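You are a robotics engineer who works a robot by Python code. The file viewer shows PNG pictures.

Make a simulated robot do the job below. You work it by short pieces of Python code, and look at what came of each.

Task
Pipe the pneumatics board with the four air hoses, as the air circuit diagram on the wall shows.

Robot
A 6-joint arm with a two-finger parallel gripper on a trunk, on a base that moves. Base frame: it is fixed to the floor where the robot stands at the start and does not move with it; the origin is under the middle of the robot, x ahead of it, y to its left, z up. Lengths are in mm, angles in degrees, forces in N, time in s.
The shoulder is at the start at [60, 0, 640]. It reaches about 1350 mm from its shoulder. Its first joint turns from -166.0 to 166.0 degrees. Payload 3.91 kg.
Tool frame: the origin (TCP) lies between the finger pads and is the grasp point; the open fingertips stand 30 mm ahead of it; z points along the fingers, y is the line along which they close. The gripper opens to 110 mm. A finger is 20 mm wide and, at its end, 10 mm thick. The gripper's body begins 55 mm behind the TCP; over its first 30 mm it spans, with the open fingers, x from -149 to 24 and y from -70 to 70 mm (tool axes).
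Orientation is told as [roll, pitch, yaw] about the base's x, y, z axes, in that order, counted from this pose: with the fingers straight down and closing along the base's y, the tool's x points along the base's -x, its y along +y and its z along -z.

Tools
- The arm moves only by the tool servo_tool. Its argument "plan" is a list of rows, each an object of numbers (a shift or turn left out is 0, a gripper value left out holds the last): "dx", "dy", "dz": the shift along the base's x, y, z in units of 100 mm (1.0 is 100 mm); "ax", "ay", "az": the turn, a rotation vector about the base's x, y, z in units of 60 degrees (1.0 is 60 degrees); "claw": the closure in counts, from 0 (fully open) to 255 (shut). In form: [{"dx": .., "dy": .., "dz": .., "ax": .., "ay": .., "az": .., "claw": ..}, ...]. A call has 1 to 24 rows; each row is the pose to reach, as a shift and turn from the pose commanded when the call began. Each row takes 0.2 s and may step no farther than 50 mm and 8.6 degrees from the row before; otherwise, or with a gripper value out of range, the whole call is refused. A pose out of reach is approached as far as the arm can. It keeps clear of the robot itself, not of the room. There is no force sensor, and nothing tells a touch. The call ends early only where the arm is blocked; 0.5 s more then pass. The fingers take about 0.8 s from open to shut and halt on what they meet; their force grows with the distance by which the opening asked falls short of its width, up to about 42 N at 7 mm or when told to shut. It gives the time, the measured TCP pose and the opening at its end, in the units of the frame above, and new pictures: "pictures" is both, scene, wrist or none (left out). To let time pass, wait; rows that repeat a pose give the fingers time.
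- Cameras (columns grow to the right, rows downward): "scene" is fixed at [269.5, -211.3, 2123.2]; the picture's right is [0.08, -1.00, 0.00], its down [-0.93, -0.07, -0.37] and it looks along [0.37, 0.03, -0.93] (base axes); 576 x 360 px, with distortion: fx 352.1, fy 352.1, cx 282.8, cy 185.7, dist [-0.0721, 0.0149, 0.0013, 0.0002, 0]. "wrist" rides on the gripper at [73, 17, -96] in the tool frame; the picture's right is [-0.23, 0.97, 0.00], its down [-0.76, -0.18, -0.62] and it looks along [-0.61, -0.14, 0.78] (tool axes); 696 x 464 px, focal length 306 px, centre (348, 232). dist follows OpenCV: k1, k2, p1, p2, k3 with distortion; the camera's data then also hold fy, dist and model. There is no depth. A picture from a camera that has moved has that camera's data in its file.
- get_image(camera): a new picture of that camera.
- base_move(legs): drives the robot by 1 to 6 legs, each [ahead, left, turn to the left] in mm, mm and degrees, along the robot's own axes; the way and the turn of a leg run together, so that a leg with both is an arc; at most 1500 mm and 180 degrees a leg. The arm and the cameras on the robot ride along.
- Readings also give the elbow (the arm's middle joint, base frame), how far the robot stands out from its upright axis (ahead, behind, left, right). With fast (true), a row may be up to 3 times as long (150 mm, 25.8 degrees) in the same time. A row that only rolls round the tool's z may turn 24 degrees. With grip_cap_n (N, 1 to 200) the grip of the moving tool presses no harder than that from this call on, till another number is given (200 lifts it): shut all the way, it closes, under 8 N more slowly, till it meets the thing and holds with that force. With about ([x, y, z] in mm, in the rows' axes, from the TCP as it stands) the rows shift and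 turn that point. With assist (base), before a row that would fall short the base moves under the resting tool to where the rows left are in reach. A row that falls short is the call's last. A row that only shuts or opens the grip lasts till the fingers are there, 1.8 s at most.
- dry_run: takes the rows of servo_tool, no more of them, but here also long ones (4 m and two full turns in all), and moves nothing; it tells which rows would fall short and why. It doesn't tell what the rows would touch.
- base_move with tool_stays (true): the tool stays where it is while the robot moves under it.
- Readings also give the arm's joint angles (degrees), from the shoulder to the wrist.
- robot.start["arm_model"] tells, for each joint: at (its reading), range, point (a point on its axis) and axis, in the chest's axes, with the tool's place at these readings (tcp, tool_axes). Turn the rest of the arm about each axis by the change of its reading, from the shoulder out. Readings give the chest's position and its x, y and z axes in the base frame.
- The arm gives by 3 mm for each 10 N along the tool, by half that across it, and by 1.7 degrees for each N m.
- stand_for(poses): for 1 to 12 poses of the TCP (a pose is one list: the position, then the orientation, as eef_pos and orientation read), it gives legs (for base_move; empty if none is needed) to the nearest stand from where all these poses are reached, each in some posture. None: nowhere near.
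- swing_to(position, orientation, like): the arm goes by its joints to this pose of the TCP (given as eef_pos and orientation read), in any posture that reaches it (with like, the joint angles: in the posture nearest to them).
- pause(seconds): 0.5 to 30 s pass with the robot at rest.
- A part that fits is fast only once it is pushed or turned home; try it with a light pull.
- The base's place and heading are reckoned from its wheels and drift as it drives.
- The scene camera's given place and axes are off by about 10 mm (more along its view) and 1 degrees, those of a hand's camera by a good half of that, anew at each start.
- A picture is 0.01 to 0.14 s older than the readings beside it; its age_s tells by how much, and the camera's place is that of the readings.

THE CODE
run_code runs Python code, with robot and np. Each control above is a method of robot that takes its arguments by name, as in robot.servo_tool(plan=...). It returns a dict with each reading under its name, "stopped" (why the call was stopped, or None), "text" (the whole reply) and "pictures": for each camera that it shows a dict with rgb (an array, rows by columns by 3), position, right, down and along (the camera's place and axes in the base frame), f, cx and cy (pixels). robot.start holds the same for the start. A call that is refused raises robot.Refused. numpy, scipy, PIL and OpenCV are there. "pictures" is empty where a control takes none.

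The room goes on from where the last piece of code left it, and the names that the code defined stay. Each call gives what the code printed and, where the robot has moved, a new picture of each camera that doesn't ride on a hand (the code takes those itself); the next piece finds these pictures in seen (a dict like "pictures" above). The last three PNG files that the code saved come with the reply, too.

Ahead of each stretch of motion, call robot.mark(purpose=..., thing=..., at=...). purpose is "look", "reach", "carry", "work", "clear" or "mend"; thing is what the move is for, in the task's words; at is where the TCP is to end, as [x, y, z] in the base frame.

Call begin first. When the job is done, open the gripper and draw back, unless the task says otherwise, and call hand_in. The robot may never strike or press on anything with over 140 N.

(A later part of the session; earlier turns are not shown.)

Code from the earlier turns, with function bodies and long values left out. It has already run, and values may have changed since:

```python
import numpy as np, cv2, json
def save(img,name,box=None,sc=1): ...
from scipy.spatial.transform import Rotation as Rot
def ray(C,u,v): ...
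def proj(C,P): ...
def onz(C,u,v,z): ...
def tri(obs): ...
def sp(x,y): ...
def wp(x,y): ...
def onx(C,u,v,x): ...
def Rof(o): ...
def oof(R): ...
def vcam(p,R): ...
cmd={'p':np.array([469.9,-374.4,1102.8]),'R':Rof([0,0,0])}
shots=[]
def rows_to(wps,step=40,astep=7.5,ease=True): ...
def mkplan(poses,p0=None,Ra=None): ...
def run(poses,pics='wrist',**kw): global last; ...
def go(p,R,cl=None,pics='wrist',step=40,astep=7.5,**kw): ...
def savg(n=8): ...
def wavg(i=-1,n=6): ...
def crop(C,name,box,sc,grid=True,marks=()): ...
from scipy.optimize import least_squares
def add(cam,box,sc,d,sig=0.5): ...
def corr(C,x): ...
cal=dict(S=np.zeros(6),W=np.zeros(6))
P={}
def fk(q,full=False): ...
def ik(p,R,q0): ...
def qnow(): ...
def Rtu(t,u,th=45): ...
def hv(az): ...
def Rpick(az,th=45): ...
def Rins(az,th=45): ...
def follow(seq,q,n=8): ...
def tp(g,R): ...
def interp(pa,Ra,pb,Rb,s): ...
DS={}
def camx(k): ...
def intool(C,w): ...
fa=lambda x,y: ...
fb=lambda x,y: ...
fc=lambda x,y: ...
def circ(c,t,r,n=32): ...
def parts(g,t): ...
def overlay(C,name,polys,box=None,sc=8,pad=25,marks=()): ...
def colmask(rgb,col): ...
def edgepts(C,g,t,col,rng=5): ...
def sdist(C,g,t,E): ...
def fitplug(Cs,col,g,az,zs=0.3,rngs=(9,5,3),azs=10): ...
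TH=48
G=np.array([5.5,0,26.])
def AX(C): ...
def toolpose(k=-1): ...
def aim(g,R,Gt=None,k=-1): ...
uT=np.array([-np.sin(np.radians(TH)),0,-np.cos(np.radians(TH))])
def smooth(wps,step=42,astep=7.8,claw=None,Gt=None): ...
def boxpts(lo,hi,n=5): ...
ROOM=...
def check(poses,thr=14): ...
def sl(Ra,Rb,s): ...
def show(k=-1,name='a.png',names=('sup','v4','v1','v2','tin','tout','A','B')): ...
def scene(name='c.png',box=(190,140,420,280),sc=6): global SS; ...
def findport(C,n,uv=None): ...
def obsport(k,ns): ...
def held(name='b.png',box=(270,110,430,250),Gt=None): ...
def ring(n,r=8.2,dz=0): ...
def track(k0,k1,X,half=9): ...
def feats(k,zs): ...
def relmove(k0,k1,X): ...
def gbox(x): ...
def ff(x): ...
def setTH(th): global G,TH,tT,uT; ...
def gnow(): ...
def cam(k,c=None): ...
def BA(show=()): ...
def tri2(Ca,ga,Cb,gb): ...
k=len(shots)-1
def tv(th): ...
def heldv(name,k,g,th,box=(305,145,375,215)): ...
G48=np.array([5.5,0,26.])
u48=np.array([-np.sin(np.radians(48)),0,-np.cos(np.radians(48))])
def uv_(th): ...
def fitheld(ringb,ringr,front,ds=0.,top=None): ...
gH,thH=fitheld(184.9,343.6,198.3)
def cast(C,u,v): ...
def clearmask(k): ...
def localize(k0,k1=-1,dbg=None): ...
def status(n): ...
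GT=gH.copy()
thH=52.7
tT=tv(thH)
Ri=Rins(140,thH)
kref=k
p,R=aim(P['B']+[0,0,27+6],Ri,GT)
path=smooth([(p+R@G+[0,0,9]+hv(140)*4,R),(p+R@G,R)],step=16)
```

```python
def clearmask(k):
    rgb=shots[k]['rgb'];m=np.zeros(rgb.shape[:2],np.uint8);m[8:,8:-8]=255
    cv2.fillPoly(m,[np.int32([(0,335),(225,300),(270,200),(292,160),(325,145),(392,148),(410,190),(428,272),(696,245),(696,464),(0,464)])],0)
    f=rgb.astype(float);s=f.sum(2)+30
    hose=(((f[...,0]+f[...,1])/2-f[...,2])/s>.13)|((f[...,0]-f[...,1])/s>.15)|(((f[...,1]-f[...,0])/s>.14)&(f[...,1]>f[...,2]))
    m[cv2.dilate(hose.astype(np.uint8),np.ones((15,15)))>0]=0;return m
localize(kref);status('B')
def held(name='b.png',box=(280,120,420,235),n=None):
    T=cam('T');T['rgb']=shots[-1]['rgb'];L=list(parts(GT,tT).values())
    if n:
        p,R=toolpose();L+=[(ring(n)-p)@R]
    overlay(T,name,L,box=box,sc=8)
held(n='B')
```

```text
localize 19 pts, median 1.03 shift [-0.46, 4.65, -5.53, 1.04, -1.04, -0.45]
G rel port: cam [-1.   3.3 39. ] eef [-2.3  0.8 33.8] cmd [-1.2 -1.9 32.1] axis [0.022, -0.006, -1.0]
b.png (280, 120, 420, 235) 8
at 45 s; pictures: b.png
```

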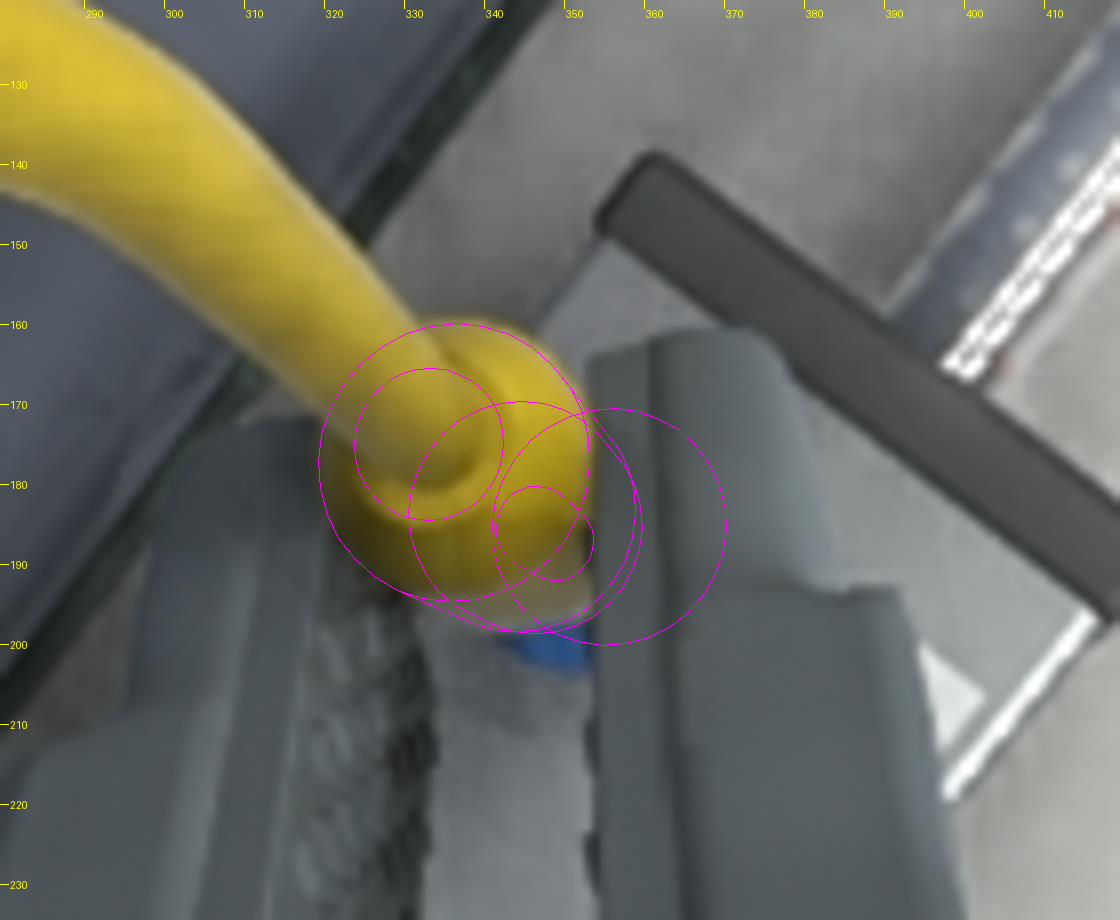

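```python
def localize(k0,k1=-1,ports_=()):
    k1%=len(shots);DS.pop(k1,None);A,B=camx(k0),cam(k1)
    ga,gb=[cv2.cvtColor(shots[k]['rgb'],cv2.COLOR_RGB2GRAY) for k in(k0,k1)];m1=clearmask(k1)
    F=cv2.goodFeaturesToTrack(ga,70,0.015,7,mask=clearmask(k0),blockSize=5)[:,0];X=[];U=[];SD=[]
    def match(x,h=6,sr=9):
        u=proj(A,x)[0];v=proj(B,x)[0]
        if not(8<v[0]<688 and 8<v[1]<400) or not m1[int(v[1]),int(v[0])]:return
        J=np.stack([(proj(A,onz(B,*(v+d),x[2]))[0]-u) for d in([1,0],[0,1])],1)
        M=np.c_[J,u-J@[h,h]];tpl=cv2.warpAffine(ga,M,(2*h+1,)*2,flags=cv2.INTER_CUBIC|cv2.WARP_INVERSE_MAP)
        win=cv2.getRectSubPix(gb,(2*(h+sr)+1,)*2,(float(v[0]),float(v[1])));cc=cv2.matchTemplate(win,tpl,cv2.TM_CCOEFF_NORMED);_,mx,_,(i,j)=cv2.minMaxLoc(cc)
        if mx<.9 or i in(0,2*sr) or j in(0,2*sr):return
        pk=lambda a,b,c:(a-c)/(2*(a-2*b+c)-1e-9)
        return v+[i-sr+pk(cc[j,i-1],cc[j,i],cc[j,i+1]),j-sr+pk(cc[j-1,i],cc[j,i],cc[j+1,i])]
    for u in F:
        x=cast(A,*u)
        if x is None: continue
        v=match(x)
        if v is not None:X.append(x);U.append(v);SD.append(12.)
    for n in ports_:
        X.append(P[n]);U.append(findport(B,n));SD.append(.3)
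    X=np.array(X);U=np.array(U);SD=np.array(SD);D=X-A['position'];D/=np.linalg.norm(D,axis=1)[:,None];wt=np.where(SD<1,.25,.5)[:,None]
    f=lambda x:np.r_[((proj(corr(B,x[:6]),X+D*x[6:,None])-U)/wt).ravel(),x[6:]/SD]
    g=lambda x:np.r_[np.sign(f(x))*np.sqrt(np.log1p(f(x)**2/2)*2+1e-12),x[:6]/[.9,.9,.9,.15,.15,.15]]
    s=least_squares(lambda x:np.r_[f(x),x[:6]/[.9,.9,.9,.15,.15,.15]],np.zeros(6+len(X)),loss='soft_l1');s=least_squares(g,s.x,max_nfev=40)
    DS[k1]=s.x[:6];e=np.linalg.norm(f(s.x)[:2*len(X)].reshape(-1,2)*wt,axis=1);print('localize',len(X),'pts, median',np.round(np.median(e),2),'shift',np.round(s.x[:6],2).tolist())
def status(n):
    p,R=toolpose();w=shots[-1];b=cal['B'];Rz=Rot.from_euler('z',b[2],degrees=True).as_matrix();o=np.array([0,-330,0.]);wb=lambda x:o+Rz@(x-o)+[b[0],b[1],0]
    print('G rel port: cam',p+R@GT-P[n],'eef',wb(w['tcp']+w['R']@GT)-P[n],'cmd',cmd['p']+cmd['R']@GT-P[n],'axis',np.round(R@tT,3).tolist())
DS.pop(20);status('B')
localize(kref,ports_=['C']);status('B');held(n='B');show()
```

```text
G rel port: cam [-1.3  0.3 32.5] eef [-0.8  2.5 33.8] cmd [-1.2 -1.9 32.1] axis [-0.004, -0.003, -1.0]
C pred [662.  148.4] found [663.75, 149.15] dia mm [6.2 7. ]
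localize 27 pts, median 0.44 shift [-1.34, -0.17, -1.08, 0.17, -0.15, 0.11]
G rel port: cam [ 0.2  0.7 33.8] eef [-0.8  2.5 33.8] cmd [-1.2 -1.9 32.1] axis [-0.0, -0.003, -1.0]
b.png (280, 120, 420, 235) 8
at 45 s; pictures: b.png, a.png
```

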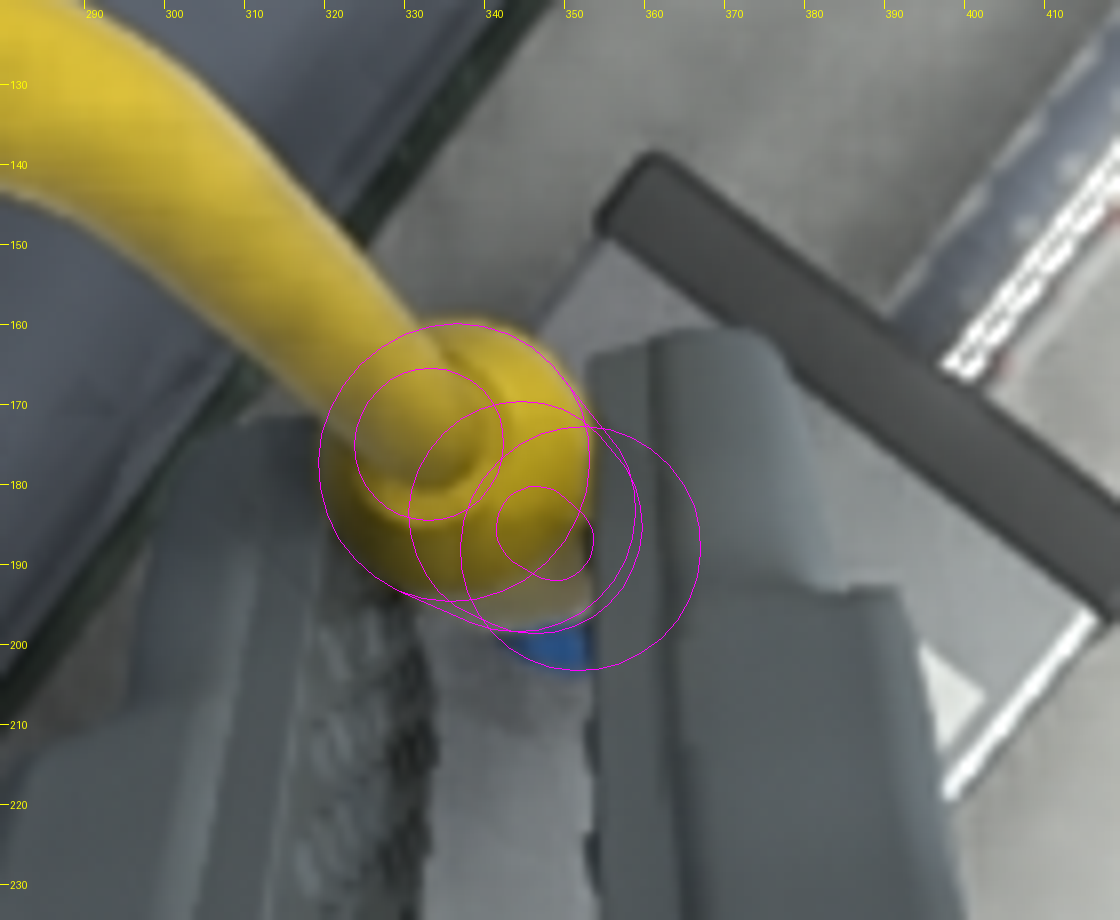

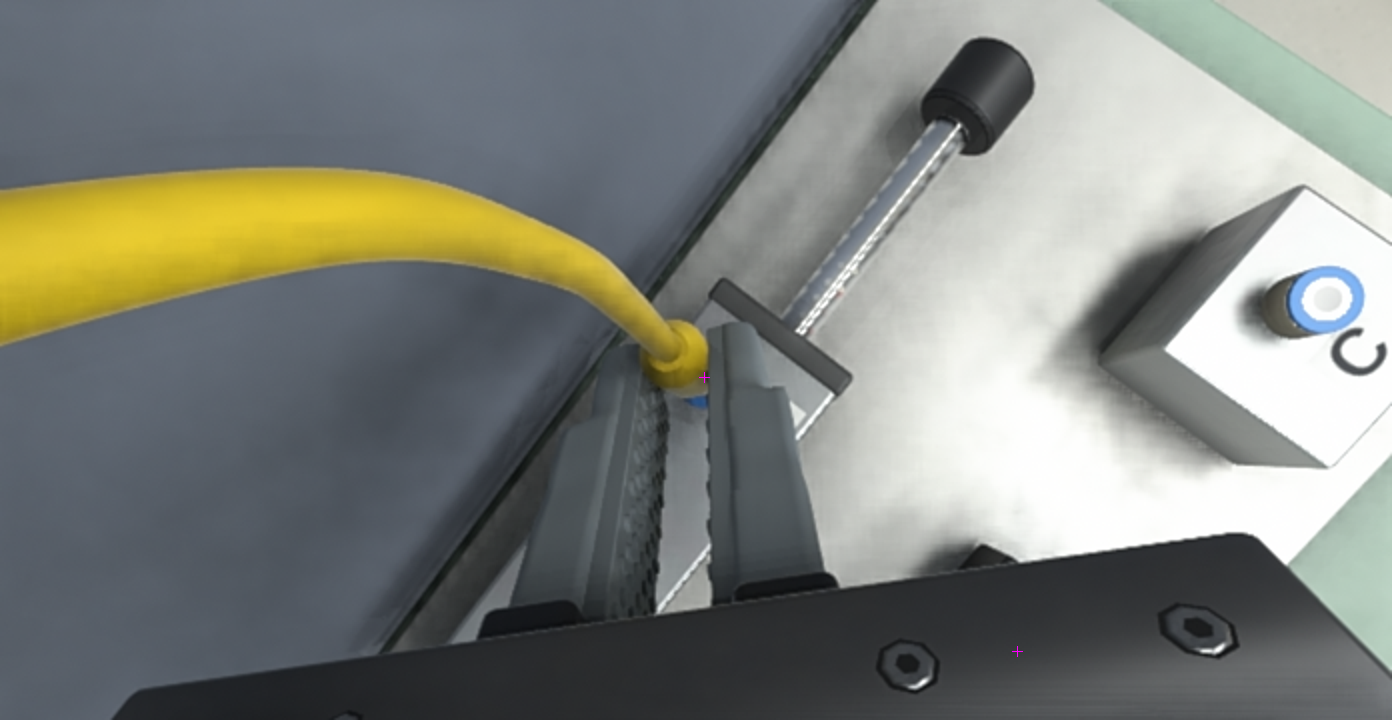

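```python
p,R=aim(P['B']+[-0.2,-0.3,27],Ri,GT);pm=p.copy()
run([(p+[0,0,z],R,None) for z in (4,1,-2,-5,-8)]);wavg();localize(20);status('B');held(n='B')
```

```text
t 46.6 pos [870.6, -438.7, 967.8] cmd [ 872.1 -439.4  960. ] ori [-0.1, 38.1, 139.8] cmd [  0.   37.3 140. ] open 12.2 q [1.9, 12.1, 0.0, 90.9, -30.2, 49.3, -127.5]
shot 21
localize 59 pts, median 0.36 shift [-3.11, -1.64, 1.51, -0.06, 0.81, 0.13]
G rel port: cam [ 0.8  0.4 23.1] eef [-1.3 -0.7 25.4] cmd [-1.6 -2.9 17.3] axis [-0.004, -0.016, -1.0]
b.png (280, 120, 420, 235) 8
at 47 s; pictures: scene, b.png
```

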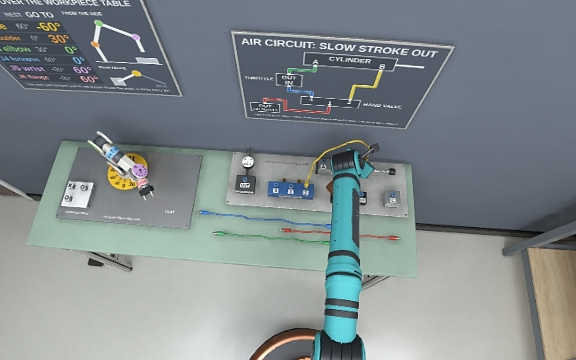

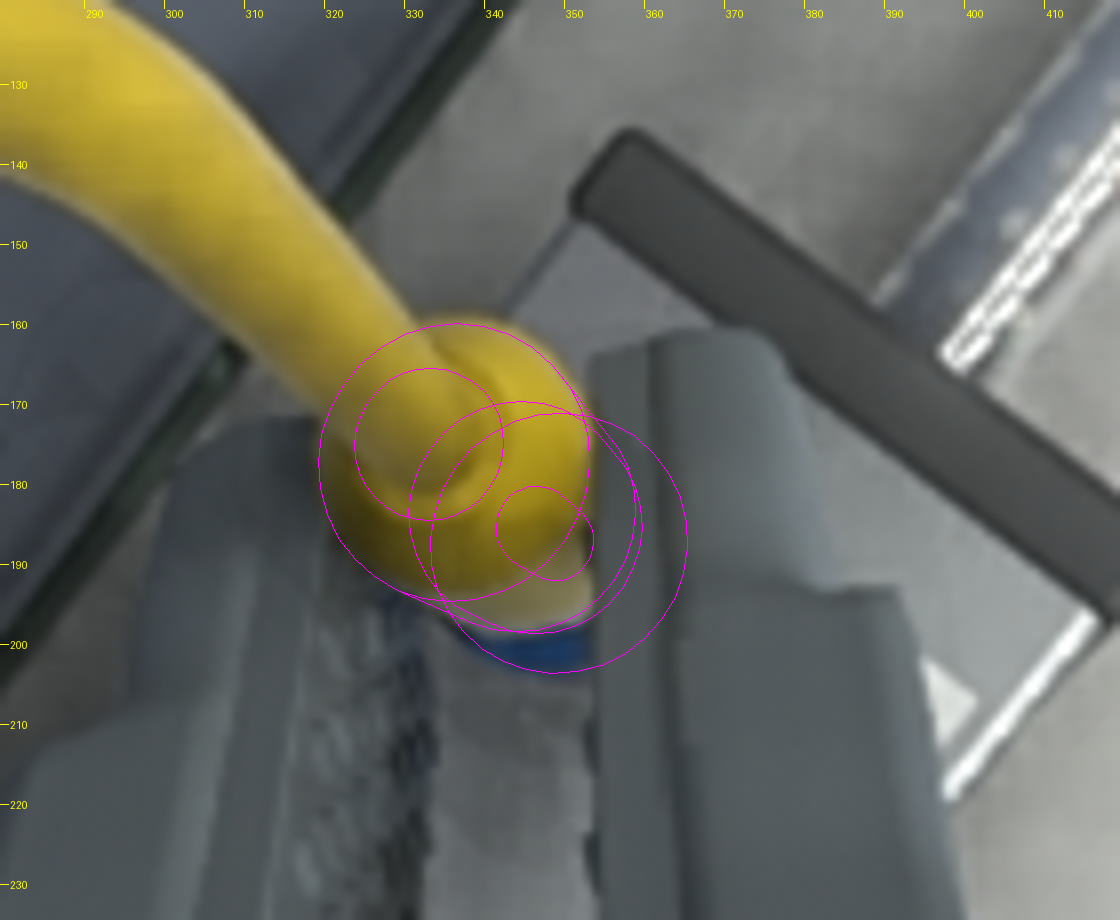

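```python
robot.mark(purpose='work',thing='yellow plug, push home in cylinder port B',at=(cmd['p']+[0,0,2]).tolist())
p,R=cmd['p'].copy(),cmd['R']
run([(p+[0,0,z],R,None) for z in (-3,-5.5,-7.5)]);wavg();status('B');held(n='B')
C=camx(21);X=[onz(C,*u,z) for u,z in [((358.3,136.5),917),((351.5,144.5),917),((401,207.3),915.2),((397.8,218),915.2),((430,189),917)]]+[P['C']]+[cast(C,*u) for u in([575,165],[556,178],[662,88])]
X=[x for x in X if x is not None]
relmove(21,22,X);crop(C,'a.png',(300,0,696,260),3.5,marks=proj(C,X))
```

```text
t 47.5 pos [871.0, -437.3, 962.6] cmd [ 872.1 -439.4  952.5] ori [0.0, 38.5, 139.7] cmd [  0.   37.3 140. ] open 12.2 q [2.0, 12.2, 0.0, 91.5, -30.7, 48.6, -127.0]
shot 22
G rel port: cam [-0.9 -0.2 21. ] eef [-0.9  0.5 20.3] cmd [-1.6 -2.9  9.8] axis [0.015, -0.011, -1.0]
b.png (280, 120, 420, 235) 8
21 22 G moved [0.1, -0.38, -4.83] rot [-0.47, -0.12, -0.13] res 6.21
at 47 s; pictures: scene, b.png, a.png
```

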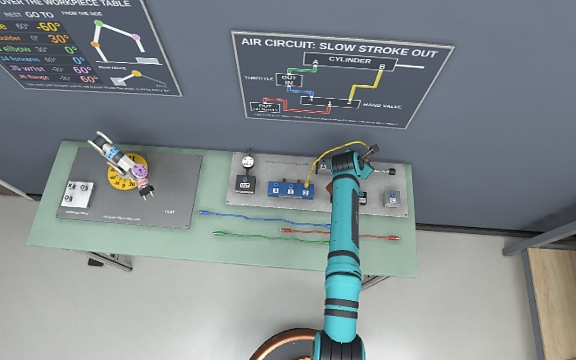

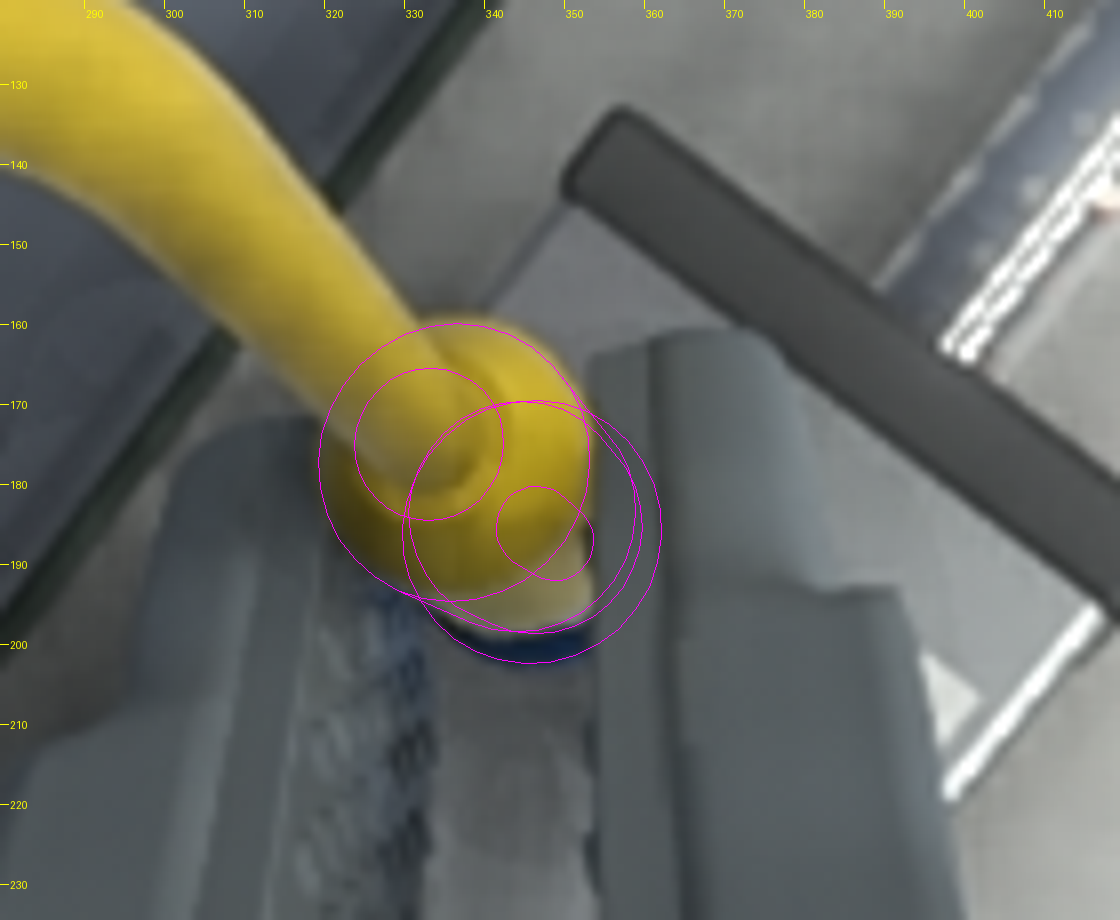

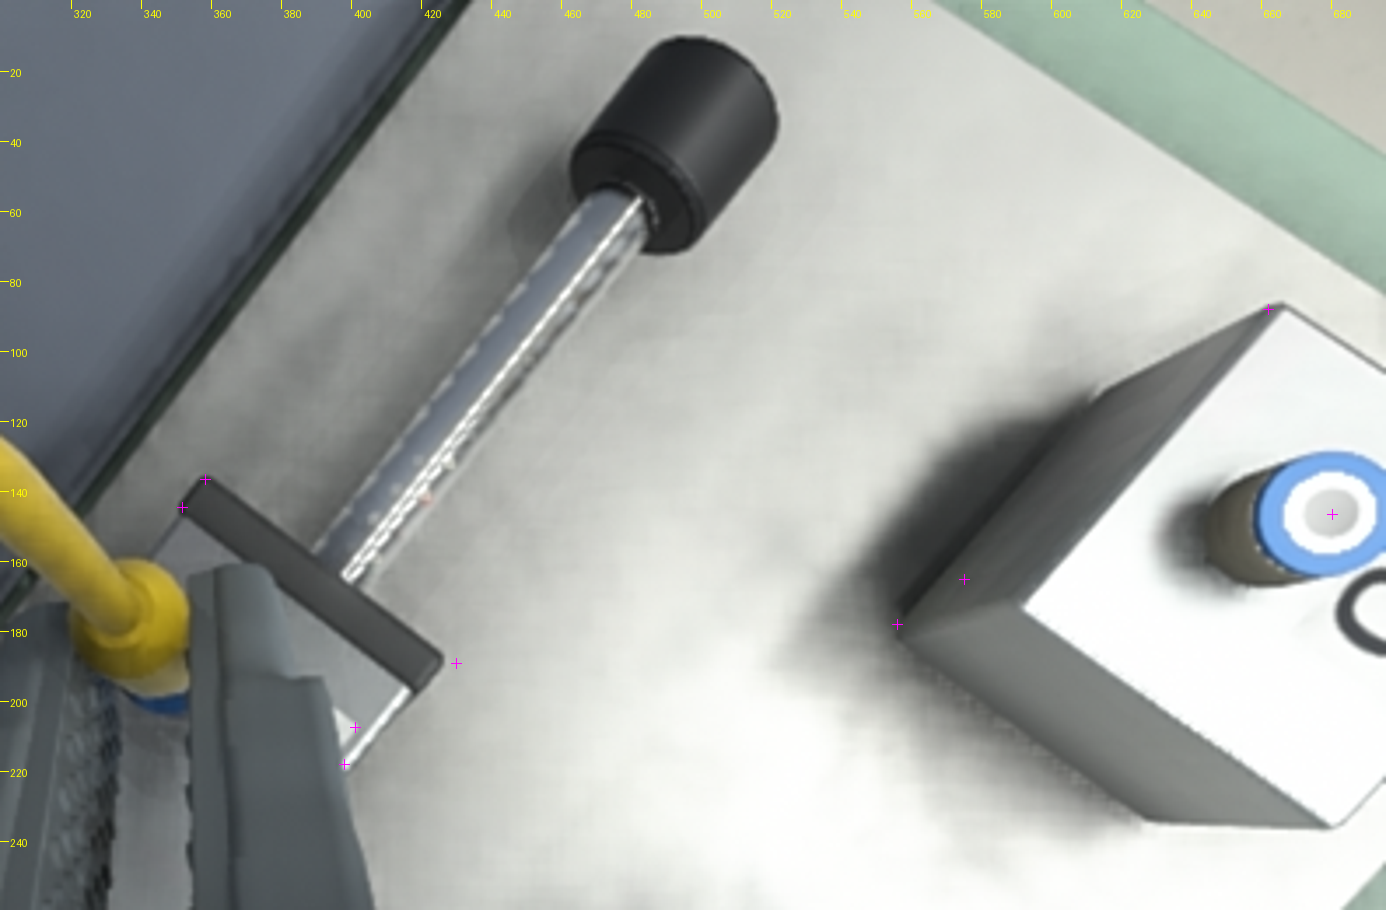

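```python
C=camx(22);X=[onz(C,*u,z) for u,z in [((357,133.5),917),((349.8,142.5),917),((401,207),915.2),((426,189),917),((417.5,197),917),((490,12),905),((465,45),895)]]+[cast(C,*u) for u in([596,172],[670,85])]
X=[x for x in X if x is not None]
p,R=cmd['p'].copy(),cmd['R']
run([(p+[0,0,z],R,None) for z in (-1,-2)]);wavg();status('B');d=relmove(22,23,X)
if abs(d[2])<0.4:
    run([(p+[0,0,z],R,None) for z in (4,9,12.3)]);wavg();status('B');relmove(22,24,X)
scene(box=(230,110,420,280))
```

```text
t 47.9 pos [870.9, -437.2, 962.5] cmd [ 872.1 -439.4  950.5] ori [-0.1, 38.6, 139.7] cmd [  0.   37.3 140. ] open 12.2 q [1.9, 12.2, 0.0, 91.5, -31.0, 48.5, -126.7]
shot 23
G rel port: cam [-2.1  0.2 19.8] eef [-0.9  0.7 20.3] cmd [-1.6 -2.9  7.8] axis [0.015, -0.014, -1.0]
22 23 G moved [-0.07, 0.06, 0.05] rot [0.2, -0.07, -0.07] res 0.11
t 48.8 pos [871.0, -437.6, 962.8] cmd [ 872.1 -439.4  964.8] ori [0.5, 36.9, 139.9] cmd [  0.   37.3 140. ] open 12.2 q [2.1, 12.5, 0.0, 90.5, -29.2, 50.3, -128.4]
shot 24
G rel port: cam [-0.6 -0.6 19.9] eef [-1.3  0.4 20. ] cmd [-1.6 -2.9 22.1] axis [-0.01, -0.0, -1.0]
22 24 G moved [0.32, -0.13, 0.18] rot [-0.98, 0.48, 0.24] res 0.98
at 49 s; pictures: scene, c.png
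```

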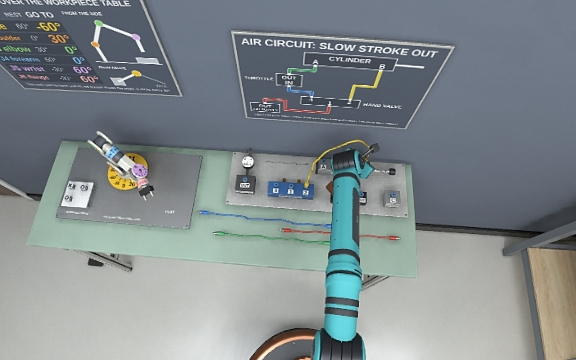

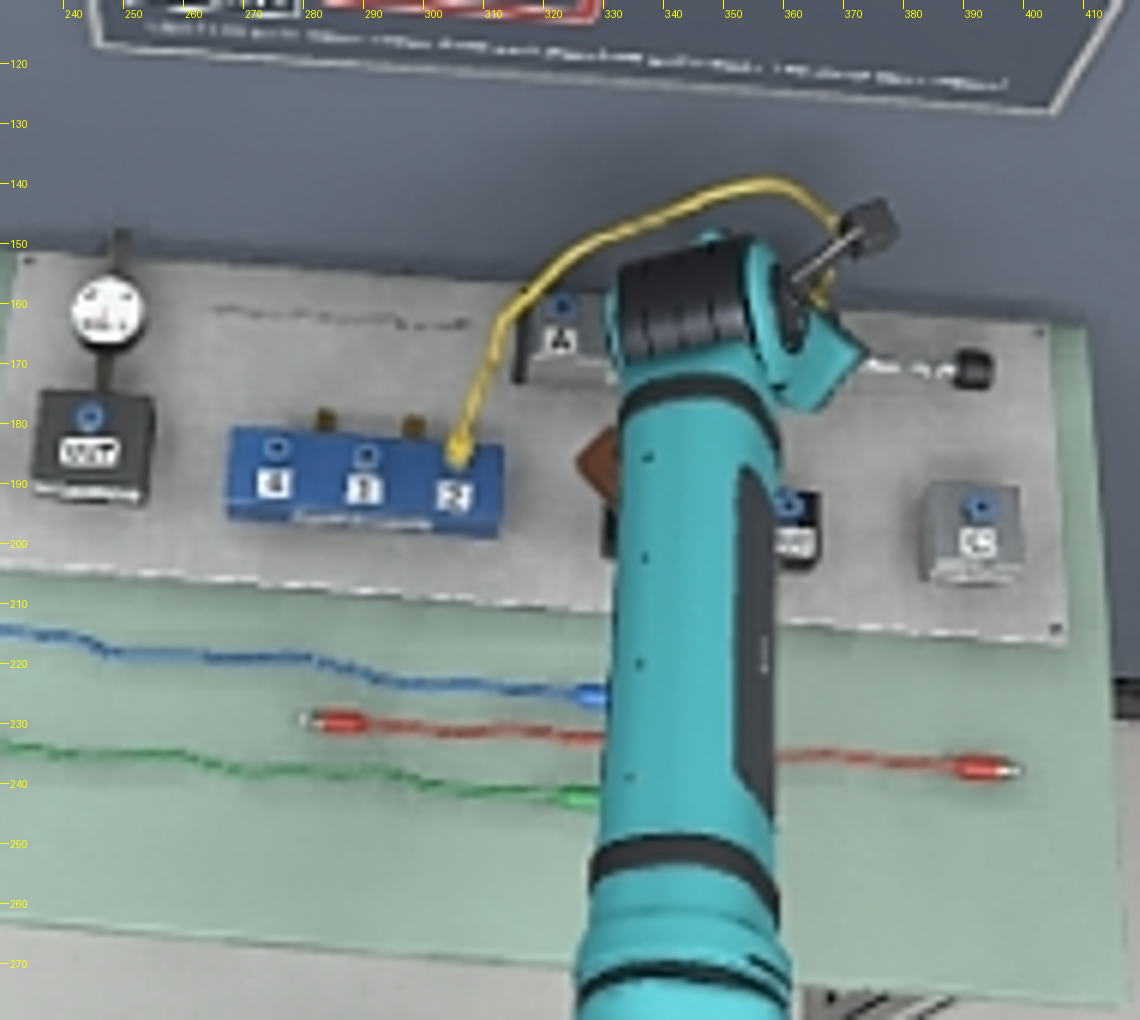

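```python
ROOM['plugB']=(P['B']-[7,7,0],P['B']+[7,7,36])
setTH(50)
Rn=cmd['R'];g0=gnow();zb=-Rn[:,2]
robot.mark(purpose='clear',thing='yellow plug in cylinder port B',at=(cmd['p']+zb*45).tolist())
run([(cmd['p']+[0,0,-3],Rn,181)],pics='none')
Rm=Rpick(-8,60);gm=np.array([640,-365,1095.])
print(proj(vcam(tp(gm,Rm),Rm),[onx(cam('S'),u/2.5,v/2.5,936) for u,v in[(779,248),(824,260),(874,252),(722,200)]]))
path=smooth([(g0+zb*40,Rn),((775,-420,1030),Rpick(128,-22)),((690,-390,1065),Rpick(65,20)),(gm,Rm)]);check(path)
print(robot.dry_run(plan=mkplan(path[:24]))['text'])
```

```text
t 49.6 pos [871.2, -439.4, 962.0] cmd [ 872.1 -439.4  961.8] ori [0.1, 37.1, 139.6] cmd [  0.   37.3 140. ] open 31.9 q [2.1, 12.3, 0.0, 90.8, -29.2, 49.8, -128.2]
[[520.2 256. ]
 [472.3 249.9]
 [431.5 272.2]
 [589.1 308.7]]
25 rows; near: {('tips', 'plugB'): (0.3, 0)}
q min [   1.   -20.4   84.4  -28.7   26.3 -129.2] max [ 12.9  11.8 114.8  25.5  86.8  14.8] maxstep [ 2.7  2.6  3.1 13.   7.5 18.1]
every row is in reach
at 50 s; pictures: scene
```

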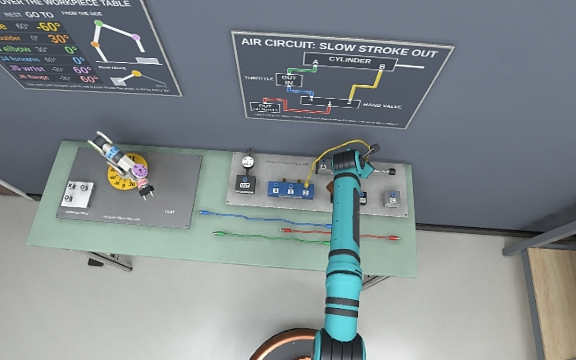

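```python
Rm=Rpick(-12,64)
path=smooth([(g0+zb*40,Rn),((775,-420,1030),Rpick(128,-22)),((690,-390,1065),Rpick(65,20)),(gm,Rm)],astep=8.3);check(path)
run(path[:4],pics='none')
robot.mark(purpose='reach',thing='green air hose, right plug',at=tp((585,-325,865),Rpick(-90,TH)).tolist())
run(path[4:]);wavg()
save(shots[-1]['rgb'][::-1,::-1].copy(),'a.png',(0,120,696,464),2.2);scene(box=(190,110,420,280))
```

```text
25 rows; near: {('tips', 'plugB'): (-0.2, 0)}
q min [  -1.   -21.    84.4  -29.7   23.6 -129.2] max [ 12.9  11.8 116.7  25.8  86.9  33.3] maxstep [ 3.1  2.8  3.3 18.7  7.4 23.9]
t 51.3 pos [770.6, -406.9, 1050.3] cmd [ 772.7 -409.6 1048.5] ori [-0.1, 24.0, 129.1] cmd [ -0.2  24.  129.5] open 31.9 q [0.9, 5.9, 0.0, 87.3, -19.0, 71.6, -126.7]
t 56.1 pos [619.6, -359.9, 1111.8] cmd [ 619.3 -360.6 1111.3] ori [0.6, -63.9, -12.2] cmd [ -0. -64. -12.] open 31.9 q [-1.2, -21.2, 0.0, 116.7, -29.4, 23.7, 33.1]
shot 25
at 56 s; pictures: scene, a.png, c.png
```

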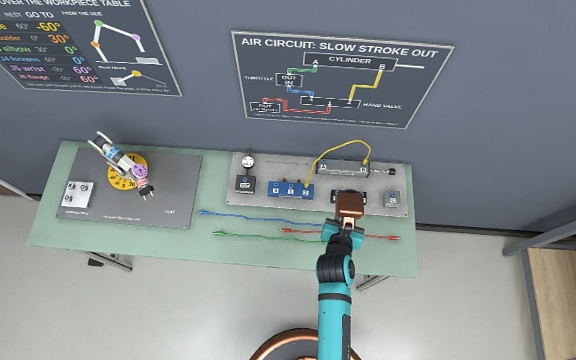

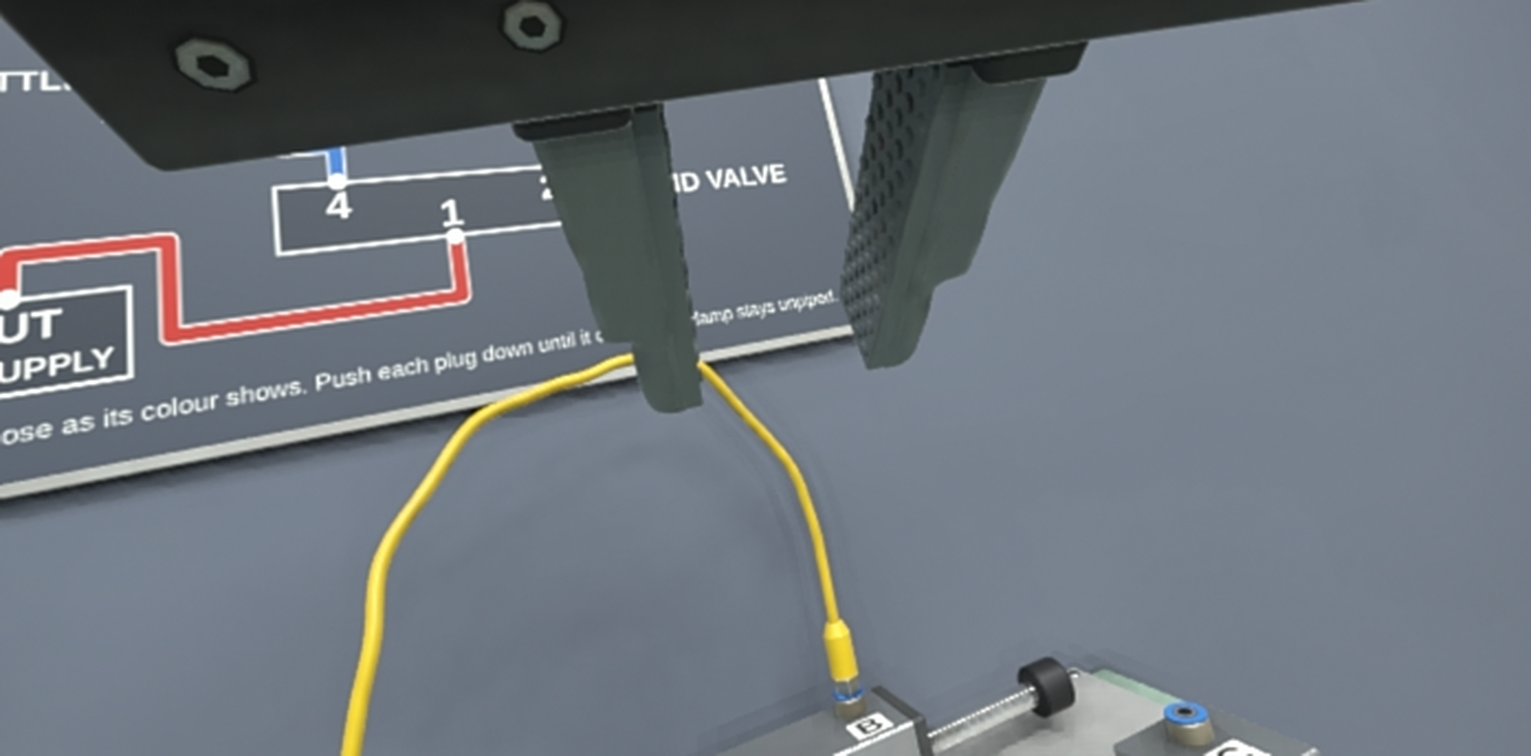

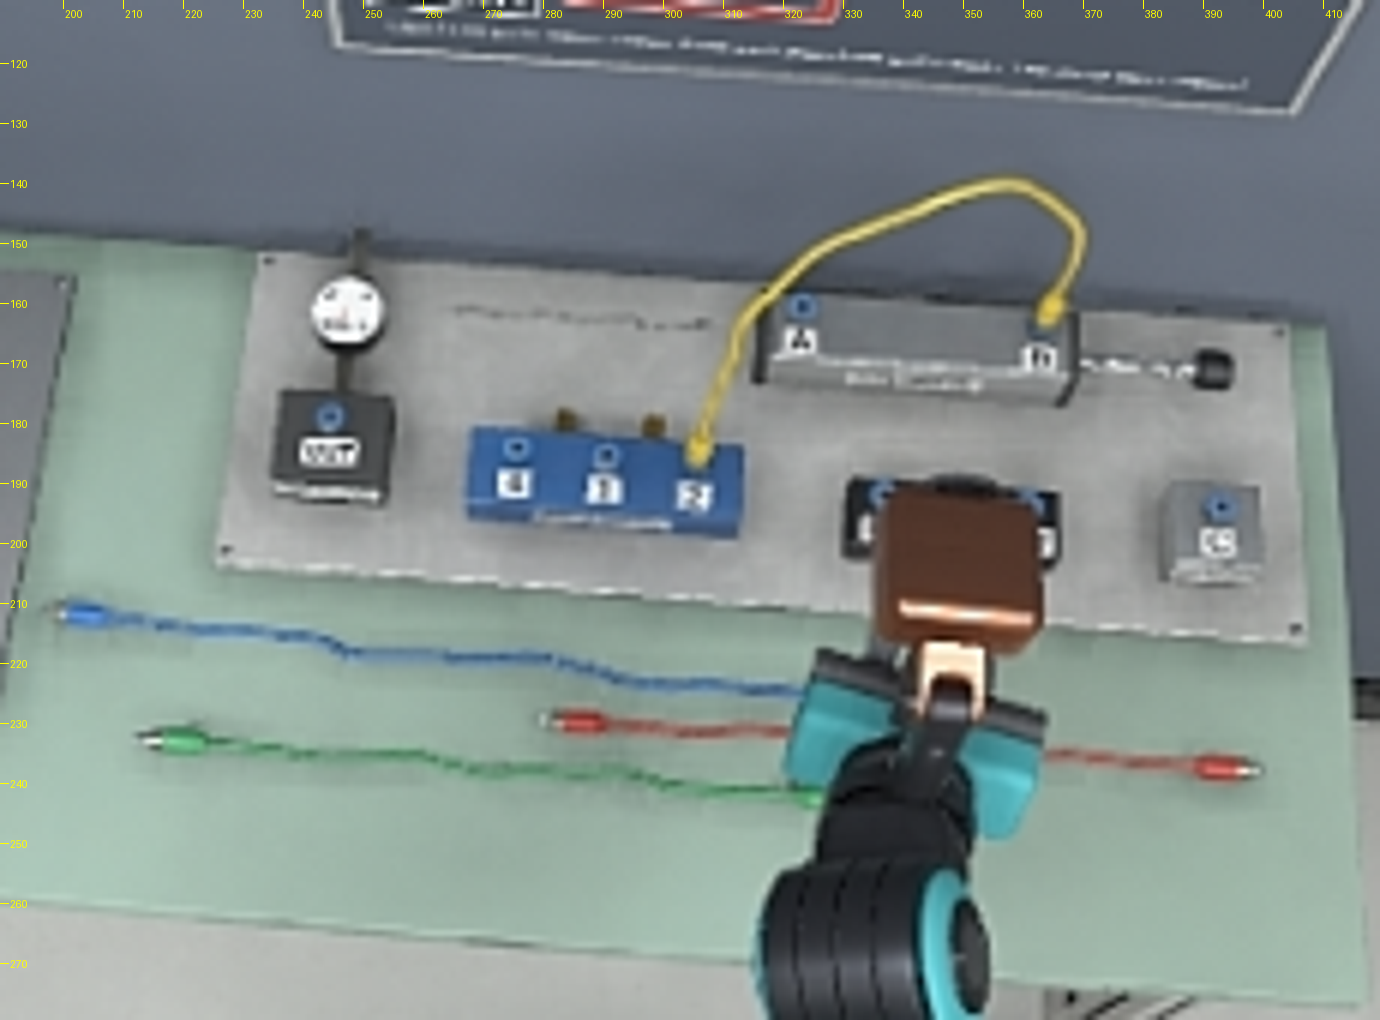

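```python
setTH(48)
C=camx(15);gG,aG=fitplug([C],'g',onz(C,562,69,865.2),-90)
Rp=Rpick(aG,TH);Rn=cmd['R']
p,R=aim(gG-hv(aG)*12+[0,0,34],Rp)
path=smooth([(gG-hv(aG)*20+[8,0,95],sl(Rn,Rp,.8)),(p+R@G,Rp)]);check(path)
run(path);wavg();Cn=camx(len(shots)-1)
g1,a1=fitplug([Cn],'g',gG,aG,rngs=(12,6,3));print(tri2(C,gG,Cn,g1))
overlay(Cn,'b.png',parts(g1,hv(a1)).values(),sc=8,pad=30);show()
print(toolpose()[0],shots[-1]['tcp'],cmd['p'])
```

```text
plug [590.71, -332.41, 865.15, -89.85, 0.67] [72] rms px 0.28
12 rows; near: {}
q min [-21.  -20.8 113.6 -58.3  27.4  44.6] max [ -3.7  -0.7 116.6 -38.6  86.8 119.1] maxstep [ 4.8  2.3  0.4 10.8  8.4 15.7]
t 59.2 pos [588.9, -305.0, 923.2] cmd [ 590.4 -306.3  920.6] ori [0.2, -47.9, -90.0] cmd [  0.  -48.  -89.8] open 31.9 q [-18.6, -1.2, 0.0, 114.2, -45.0, 87.1, 119.2]
shot 26
plug [588.66, -338.16, 865.17, -89.83, 1.1] [54] rms px 0.59
(array([ 590.5, -331.6,  867.8]), [1.1, 1.1])
b.png (282, 64, 380, 172) 8
[ 589.9 -305.3  922.8] [ 588.9 -305.   923.2] [ 590.4 -306.3  920.6]
at 59 s; pictures: scene, b.png, a.png
```

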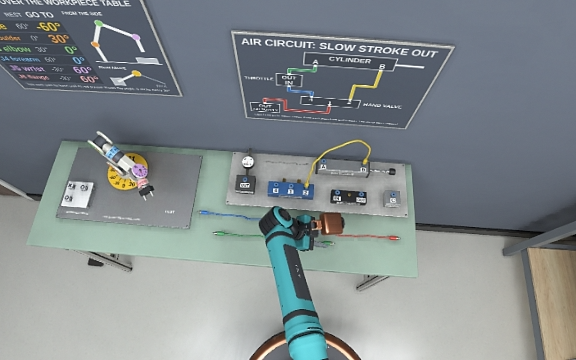

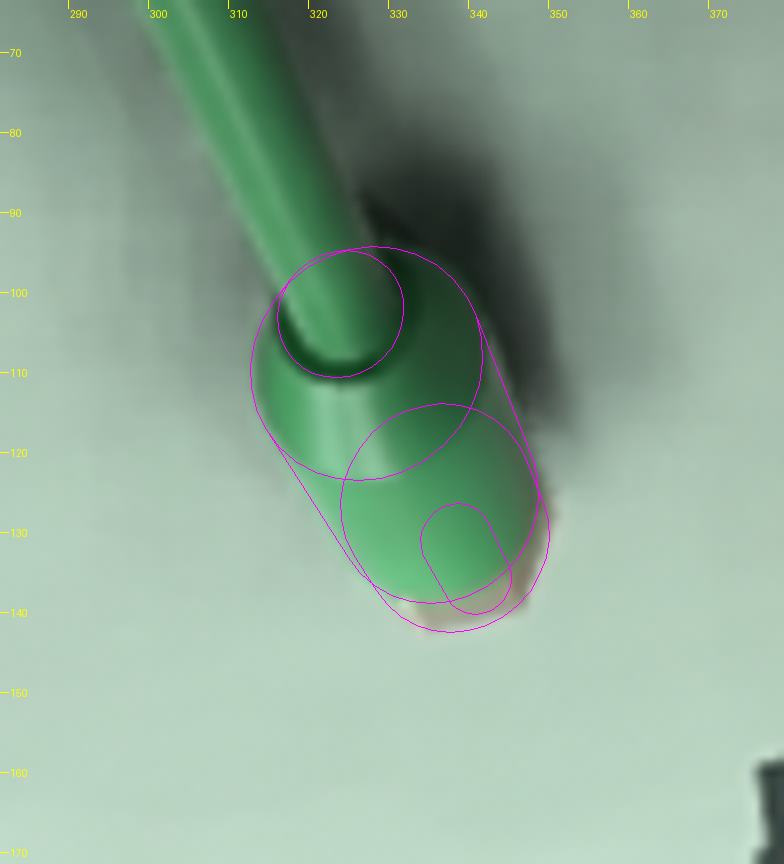

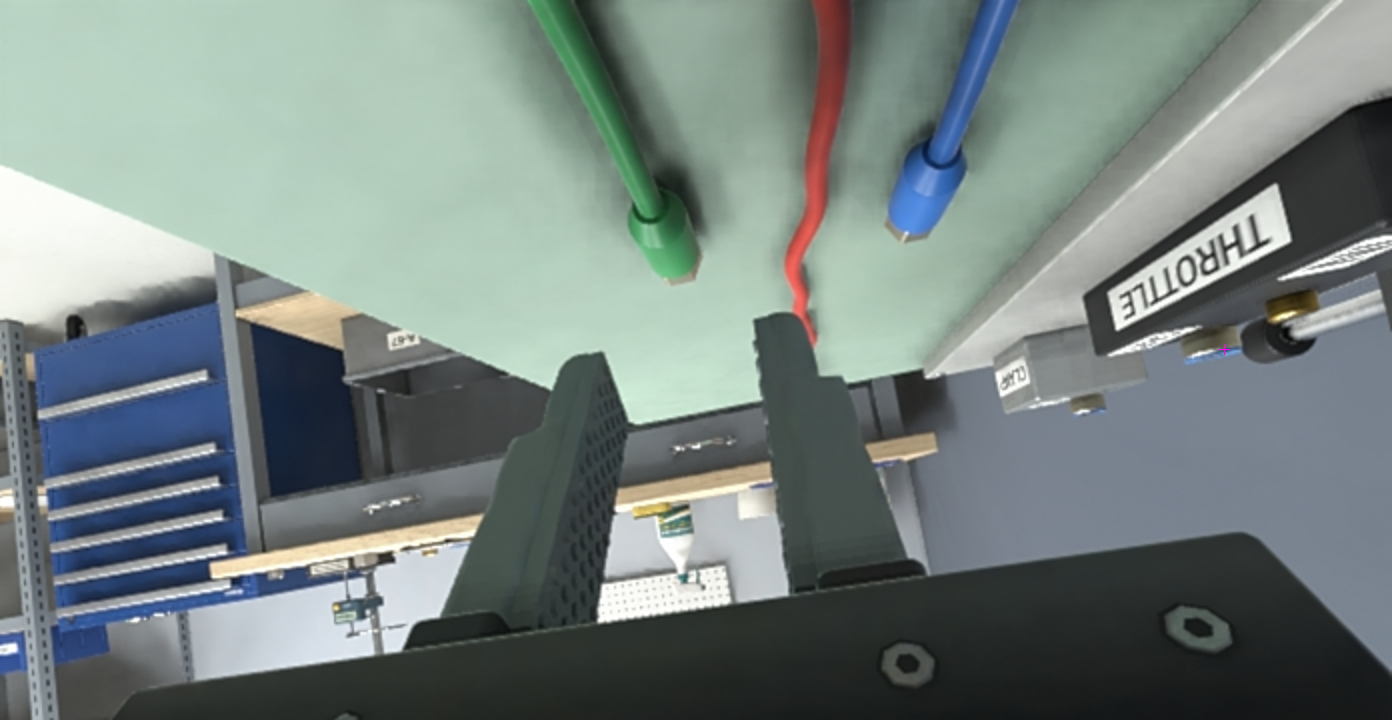

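```python
def descend(g,az,Rp):
    p,R=aim(g,Rp)
    run(rows_to([(p-hv(az)*2+[0,0,8],R,None),(p,R,None)],step=15));wavg()
    global GT
    GT=G.copy();pp,RR=toolpose();print('G at',pp+RR@G,'target',g);held('a.png')
g1=onz(Cn,*proj(Cn,g1)[0],867.4);print(g1)
descend(g1+[0,0,0.2],aG,Rp)
```

```text
[ 589.3 -333.4  867.4]
t 60.2 pos [588.0, -317.6, 888.4] cmd [ 589.8 -318.7  886.9] ori [0.2, -47.9, -90.0] cmd [ -0.  -48.  -89.8] open 31.9 q [-17.5, -0.3, 0.0, 117.1, -45.7, 83.7, 121.2]
shot 27
G at [ 590.8 -332.2  865.6] target [ 589.3 -333.4  867.6]
a.png (280, 120, 420, 235) 8
at 60 s; pictures: scene, a.png
```

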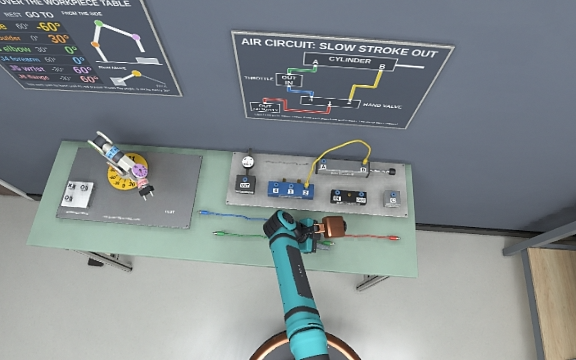

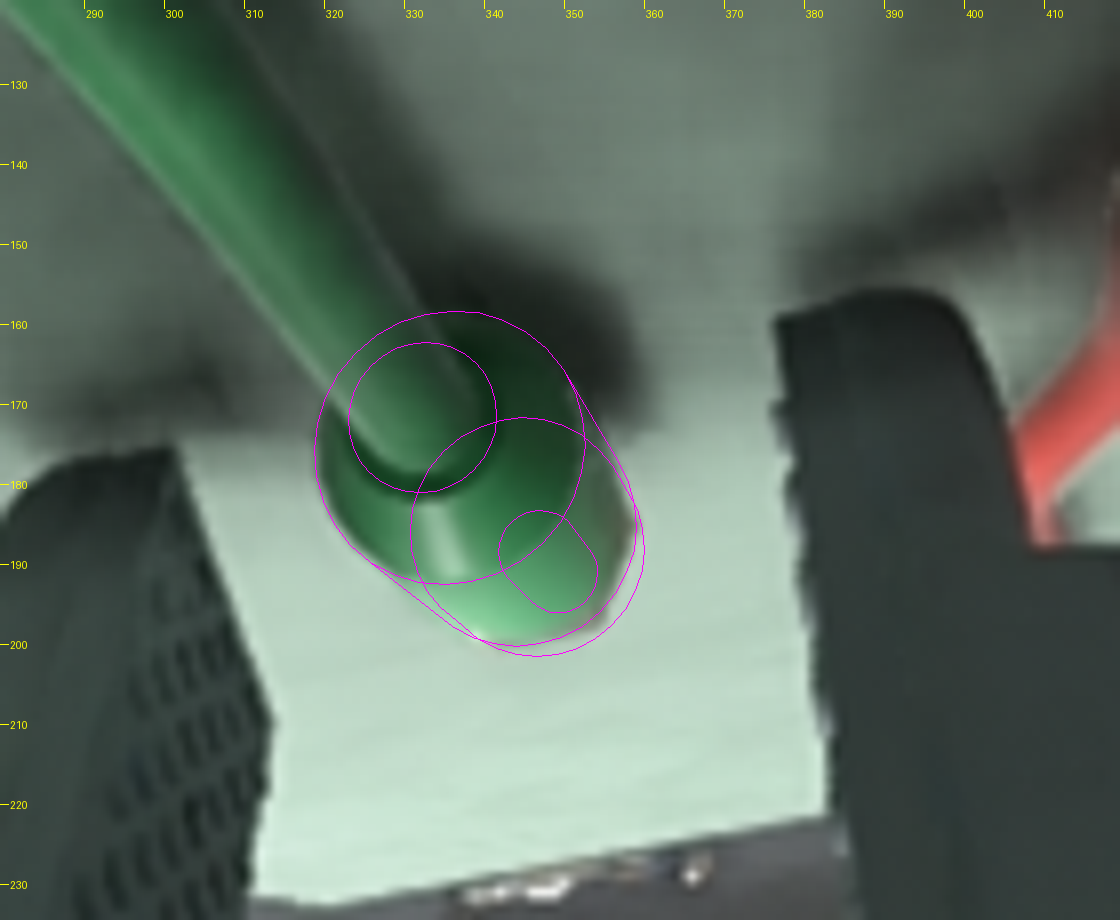

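```python
r=run([(cmd['p'],cmd['R'],255)]);wavg();kg=len(shots)-1
assert 10<r['opening']<15
g0=gnow();Rg=cmd['R'];Ri=Rins(-120,TH)
hov=P['tout']+[0,0,27+28]+hv(-120)*32+[-1.5,-2,-1.5]
path=smooth([(g0+[-6,-35,28],sl(Rg,Ri,.05)),((560,-470,925),sl(Rg,Ri,.35)),((590,-535,945),sl(Rg,Ri,.6)),((690,-520,965),sl(Rg,Ri,.9)),(hov,Ri)],step=28,astep=6.5)
check(path+[(tp(P['tout']+[0,0,16],Ri),Ri,None)],thr=16)
d=robot.dry_run(plan=mkplan(path[:23]+[(tp(P['tout']+[0,0,16],Ri),Ri,None)]))['text'];print(d)
if d.startswith('every'):
    robot.mark(purpose='carry',thing='green air hose to throttle port OUT',at=tp(P['tout']+[0,0,17],Ri).tolist())
    run(path);wavg();show();heldv('b.png',kg,G,TH);scene(box=(190,130,420,290))
```

```text
t 61.0 pos [588.4, -317.1, 889.4] cmd [ 589.8 -318.7  886.9] ori [0.1, -47.9, -89.9] cmd [ -0.  -48.  -89.8] open 11.9 q [-17.4, -0.3, 0.0, 117.2, -45.7, 83.7, 121.1]
shot 28
19 rows; near: {('tips', 'table'): (10.0, 0), ('gopro', 'clamp'): (2.8, 18), ('tips', 'thr'): (12.6, 18), ('tips', 'ptout'): (2.7, 18)}
q min [-15.9  -8.8  95.1 -44.9  71.2  80.5] max [ 27.9  10.1 116.7  44.4  82.9 119.5] maxstep [5.2 2.3 2.6 7.  4.6 5.2]
every row is in reach
t 66.0 pos [744.9, -493.7, 979.9] cmd [ 745.4 -493.5  976.9] ori [0.4, 41.9, -120.1] cmd [   0.   42. -120.] open 11.9 q [24.4, 8.3, 0.0, 95.3, 43.3, 75.7, 84.6]
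shot 29
b.png (305, 145, 375, 215) 13
at 66 s; pictures: scene, a.png, b.png, c.png
```

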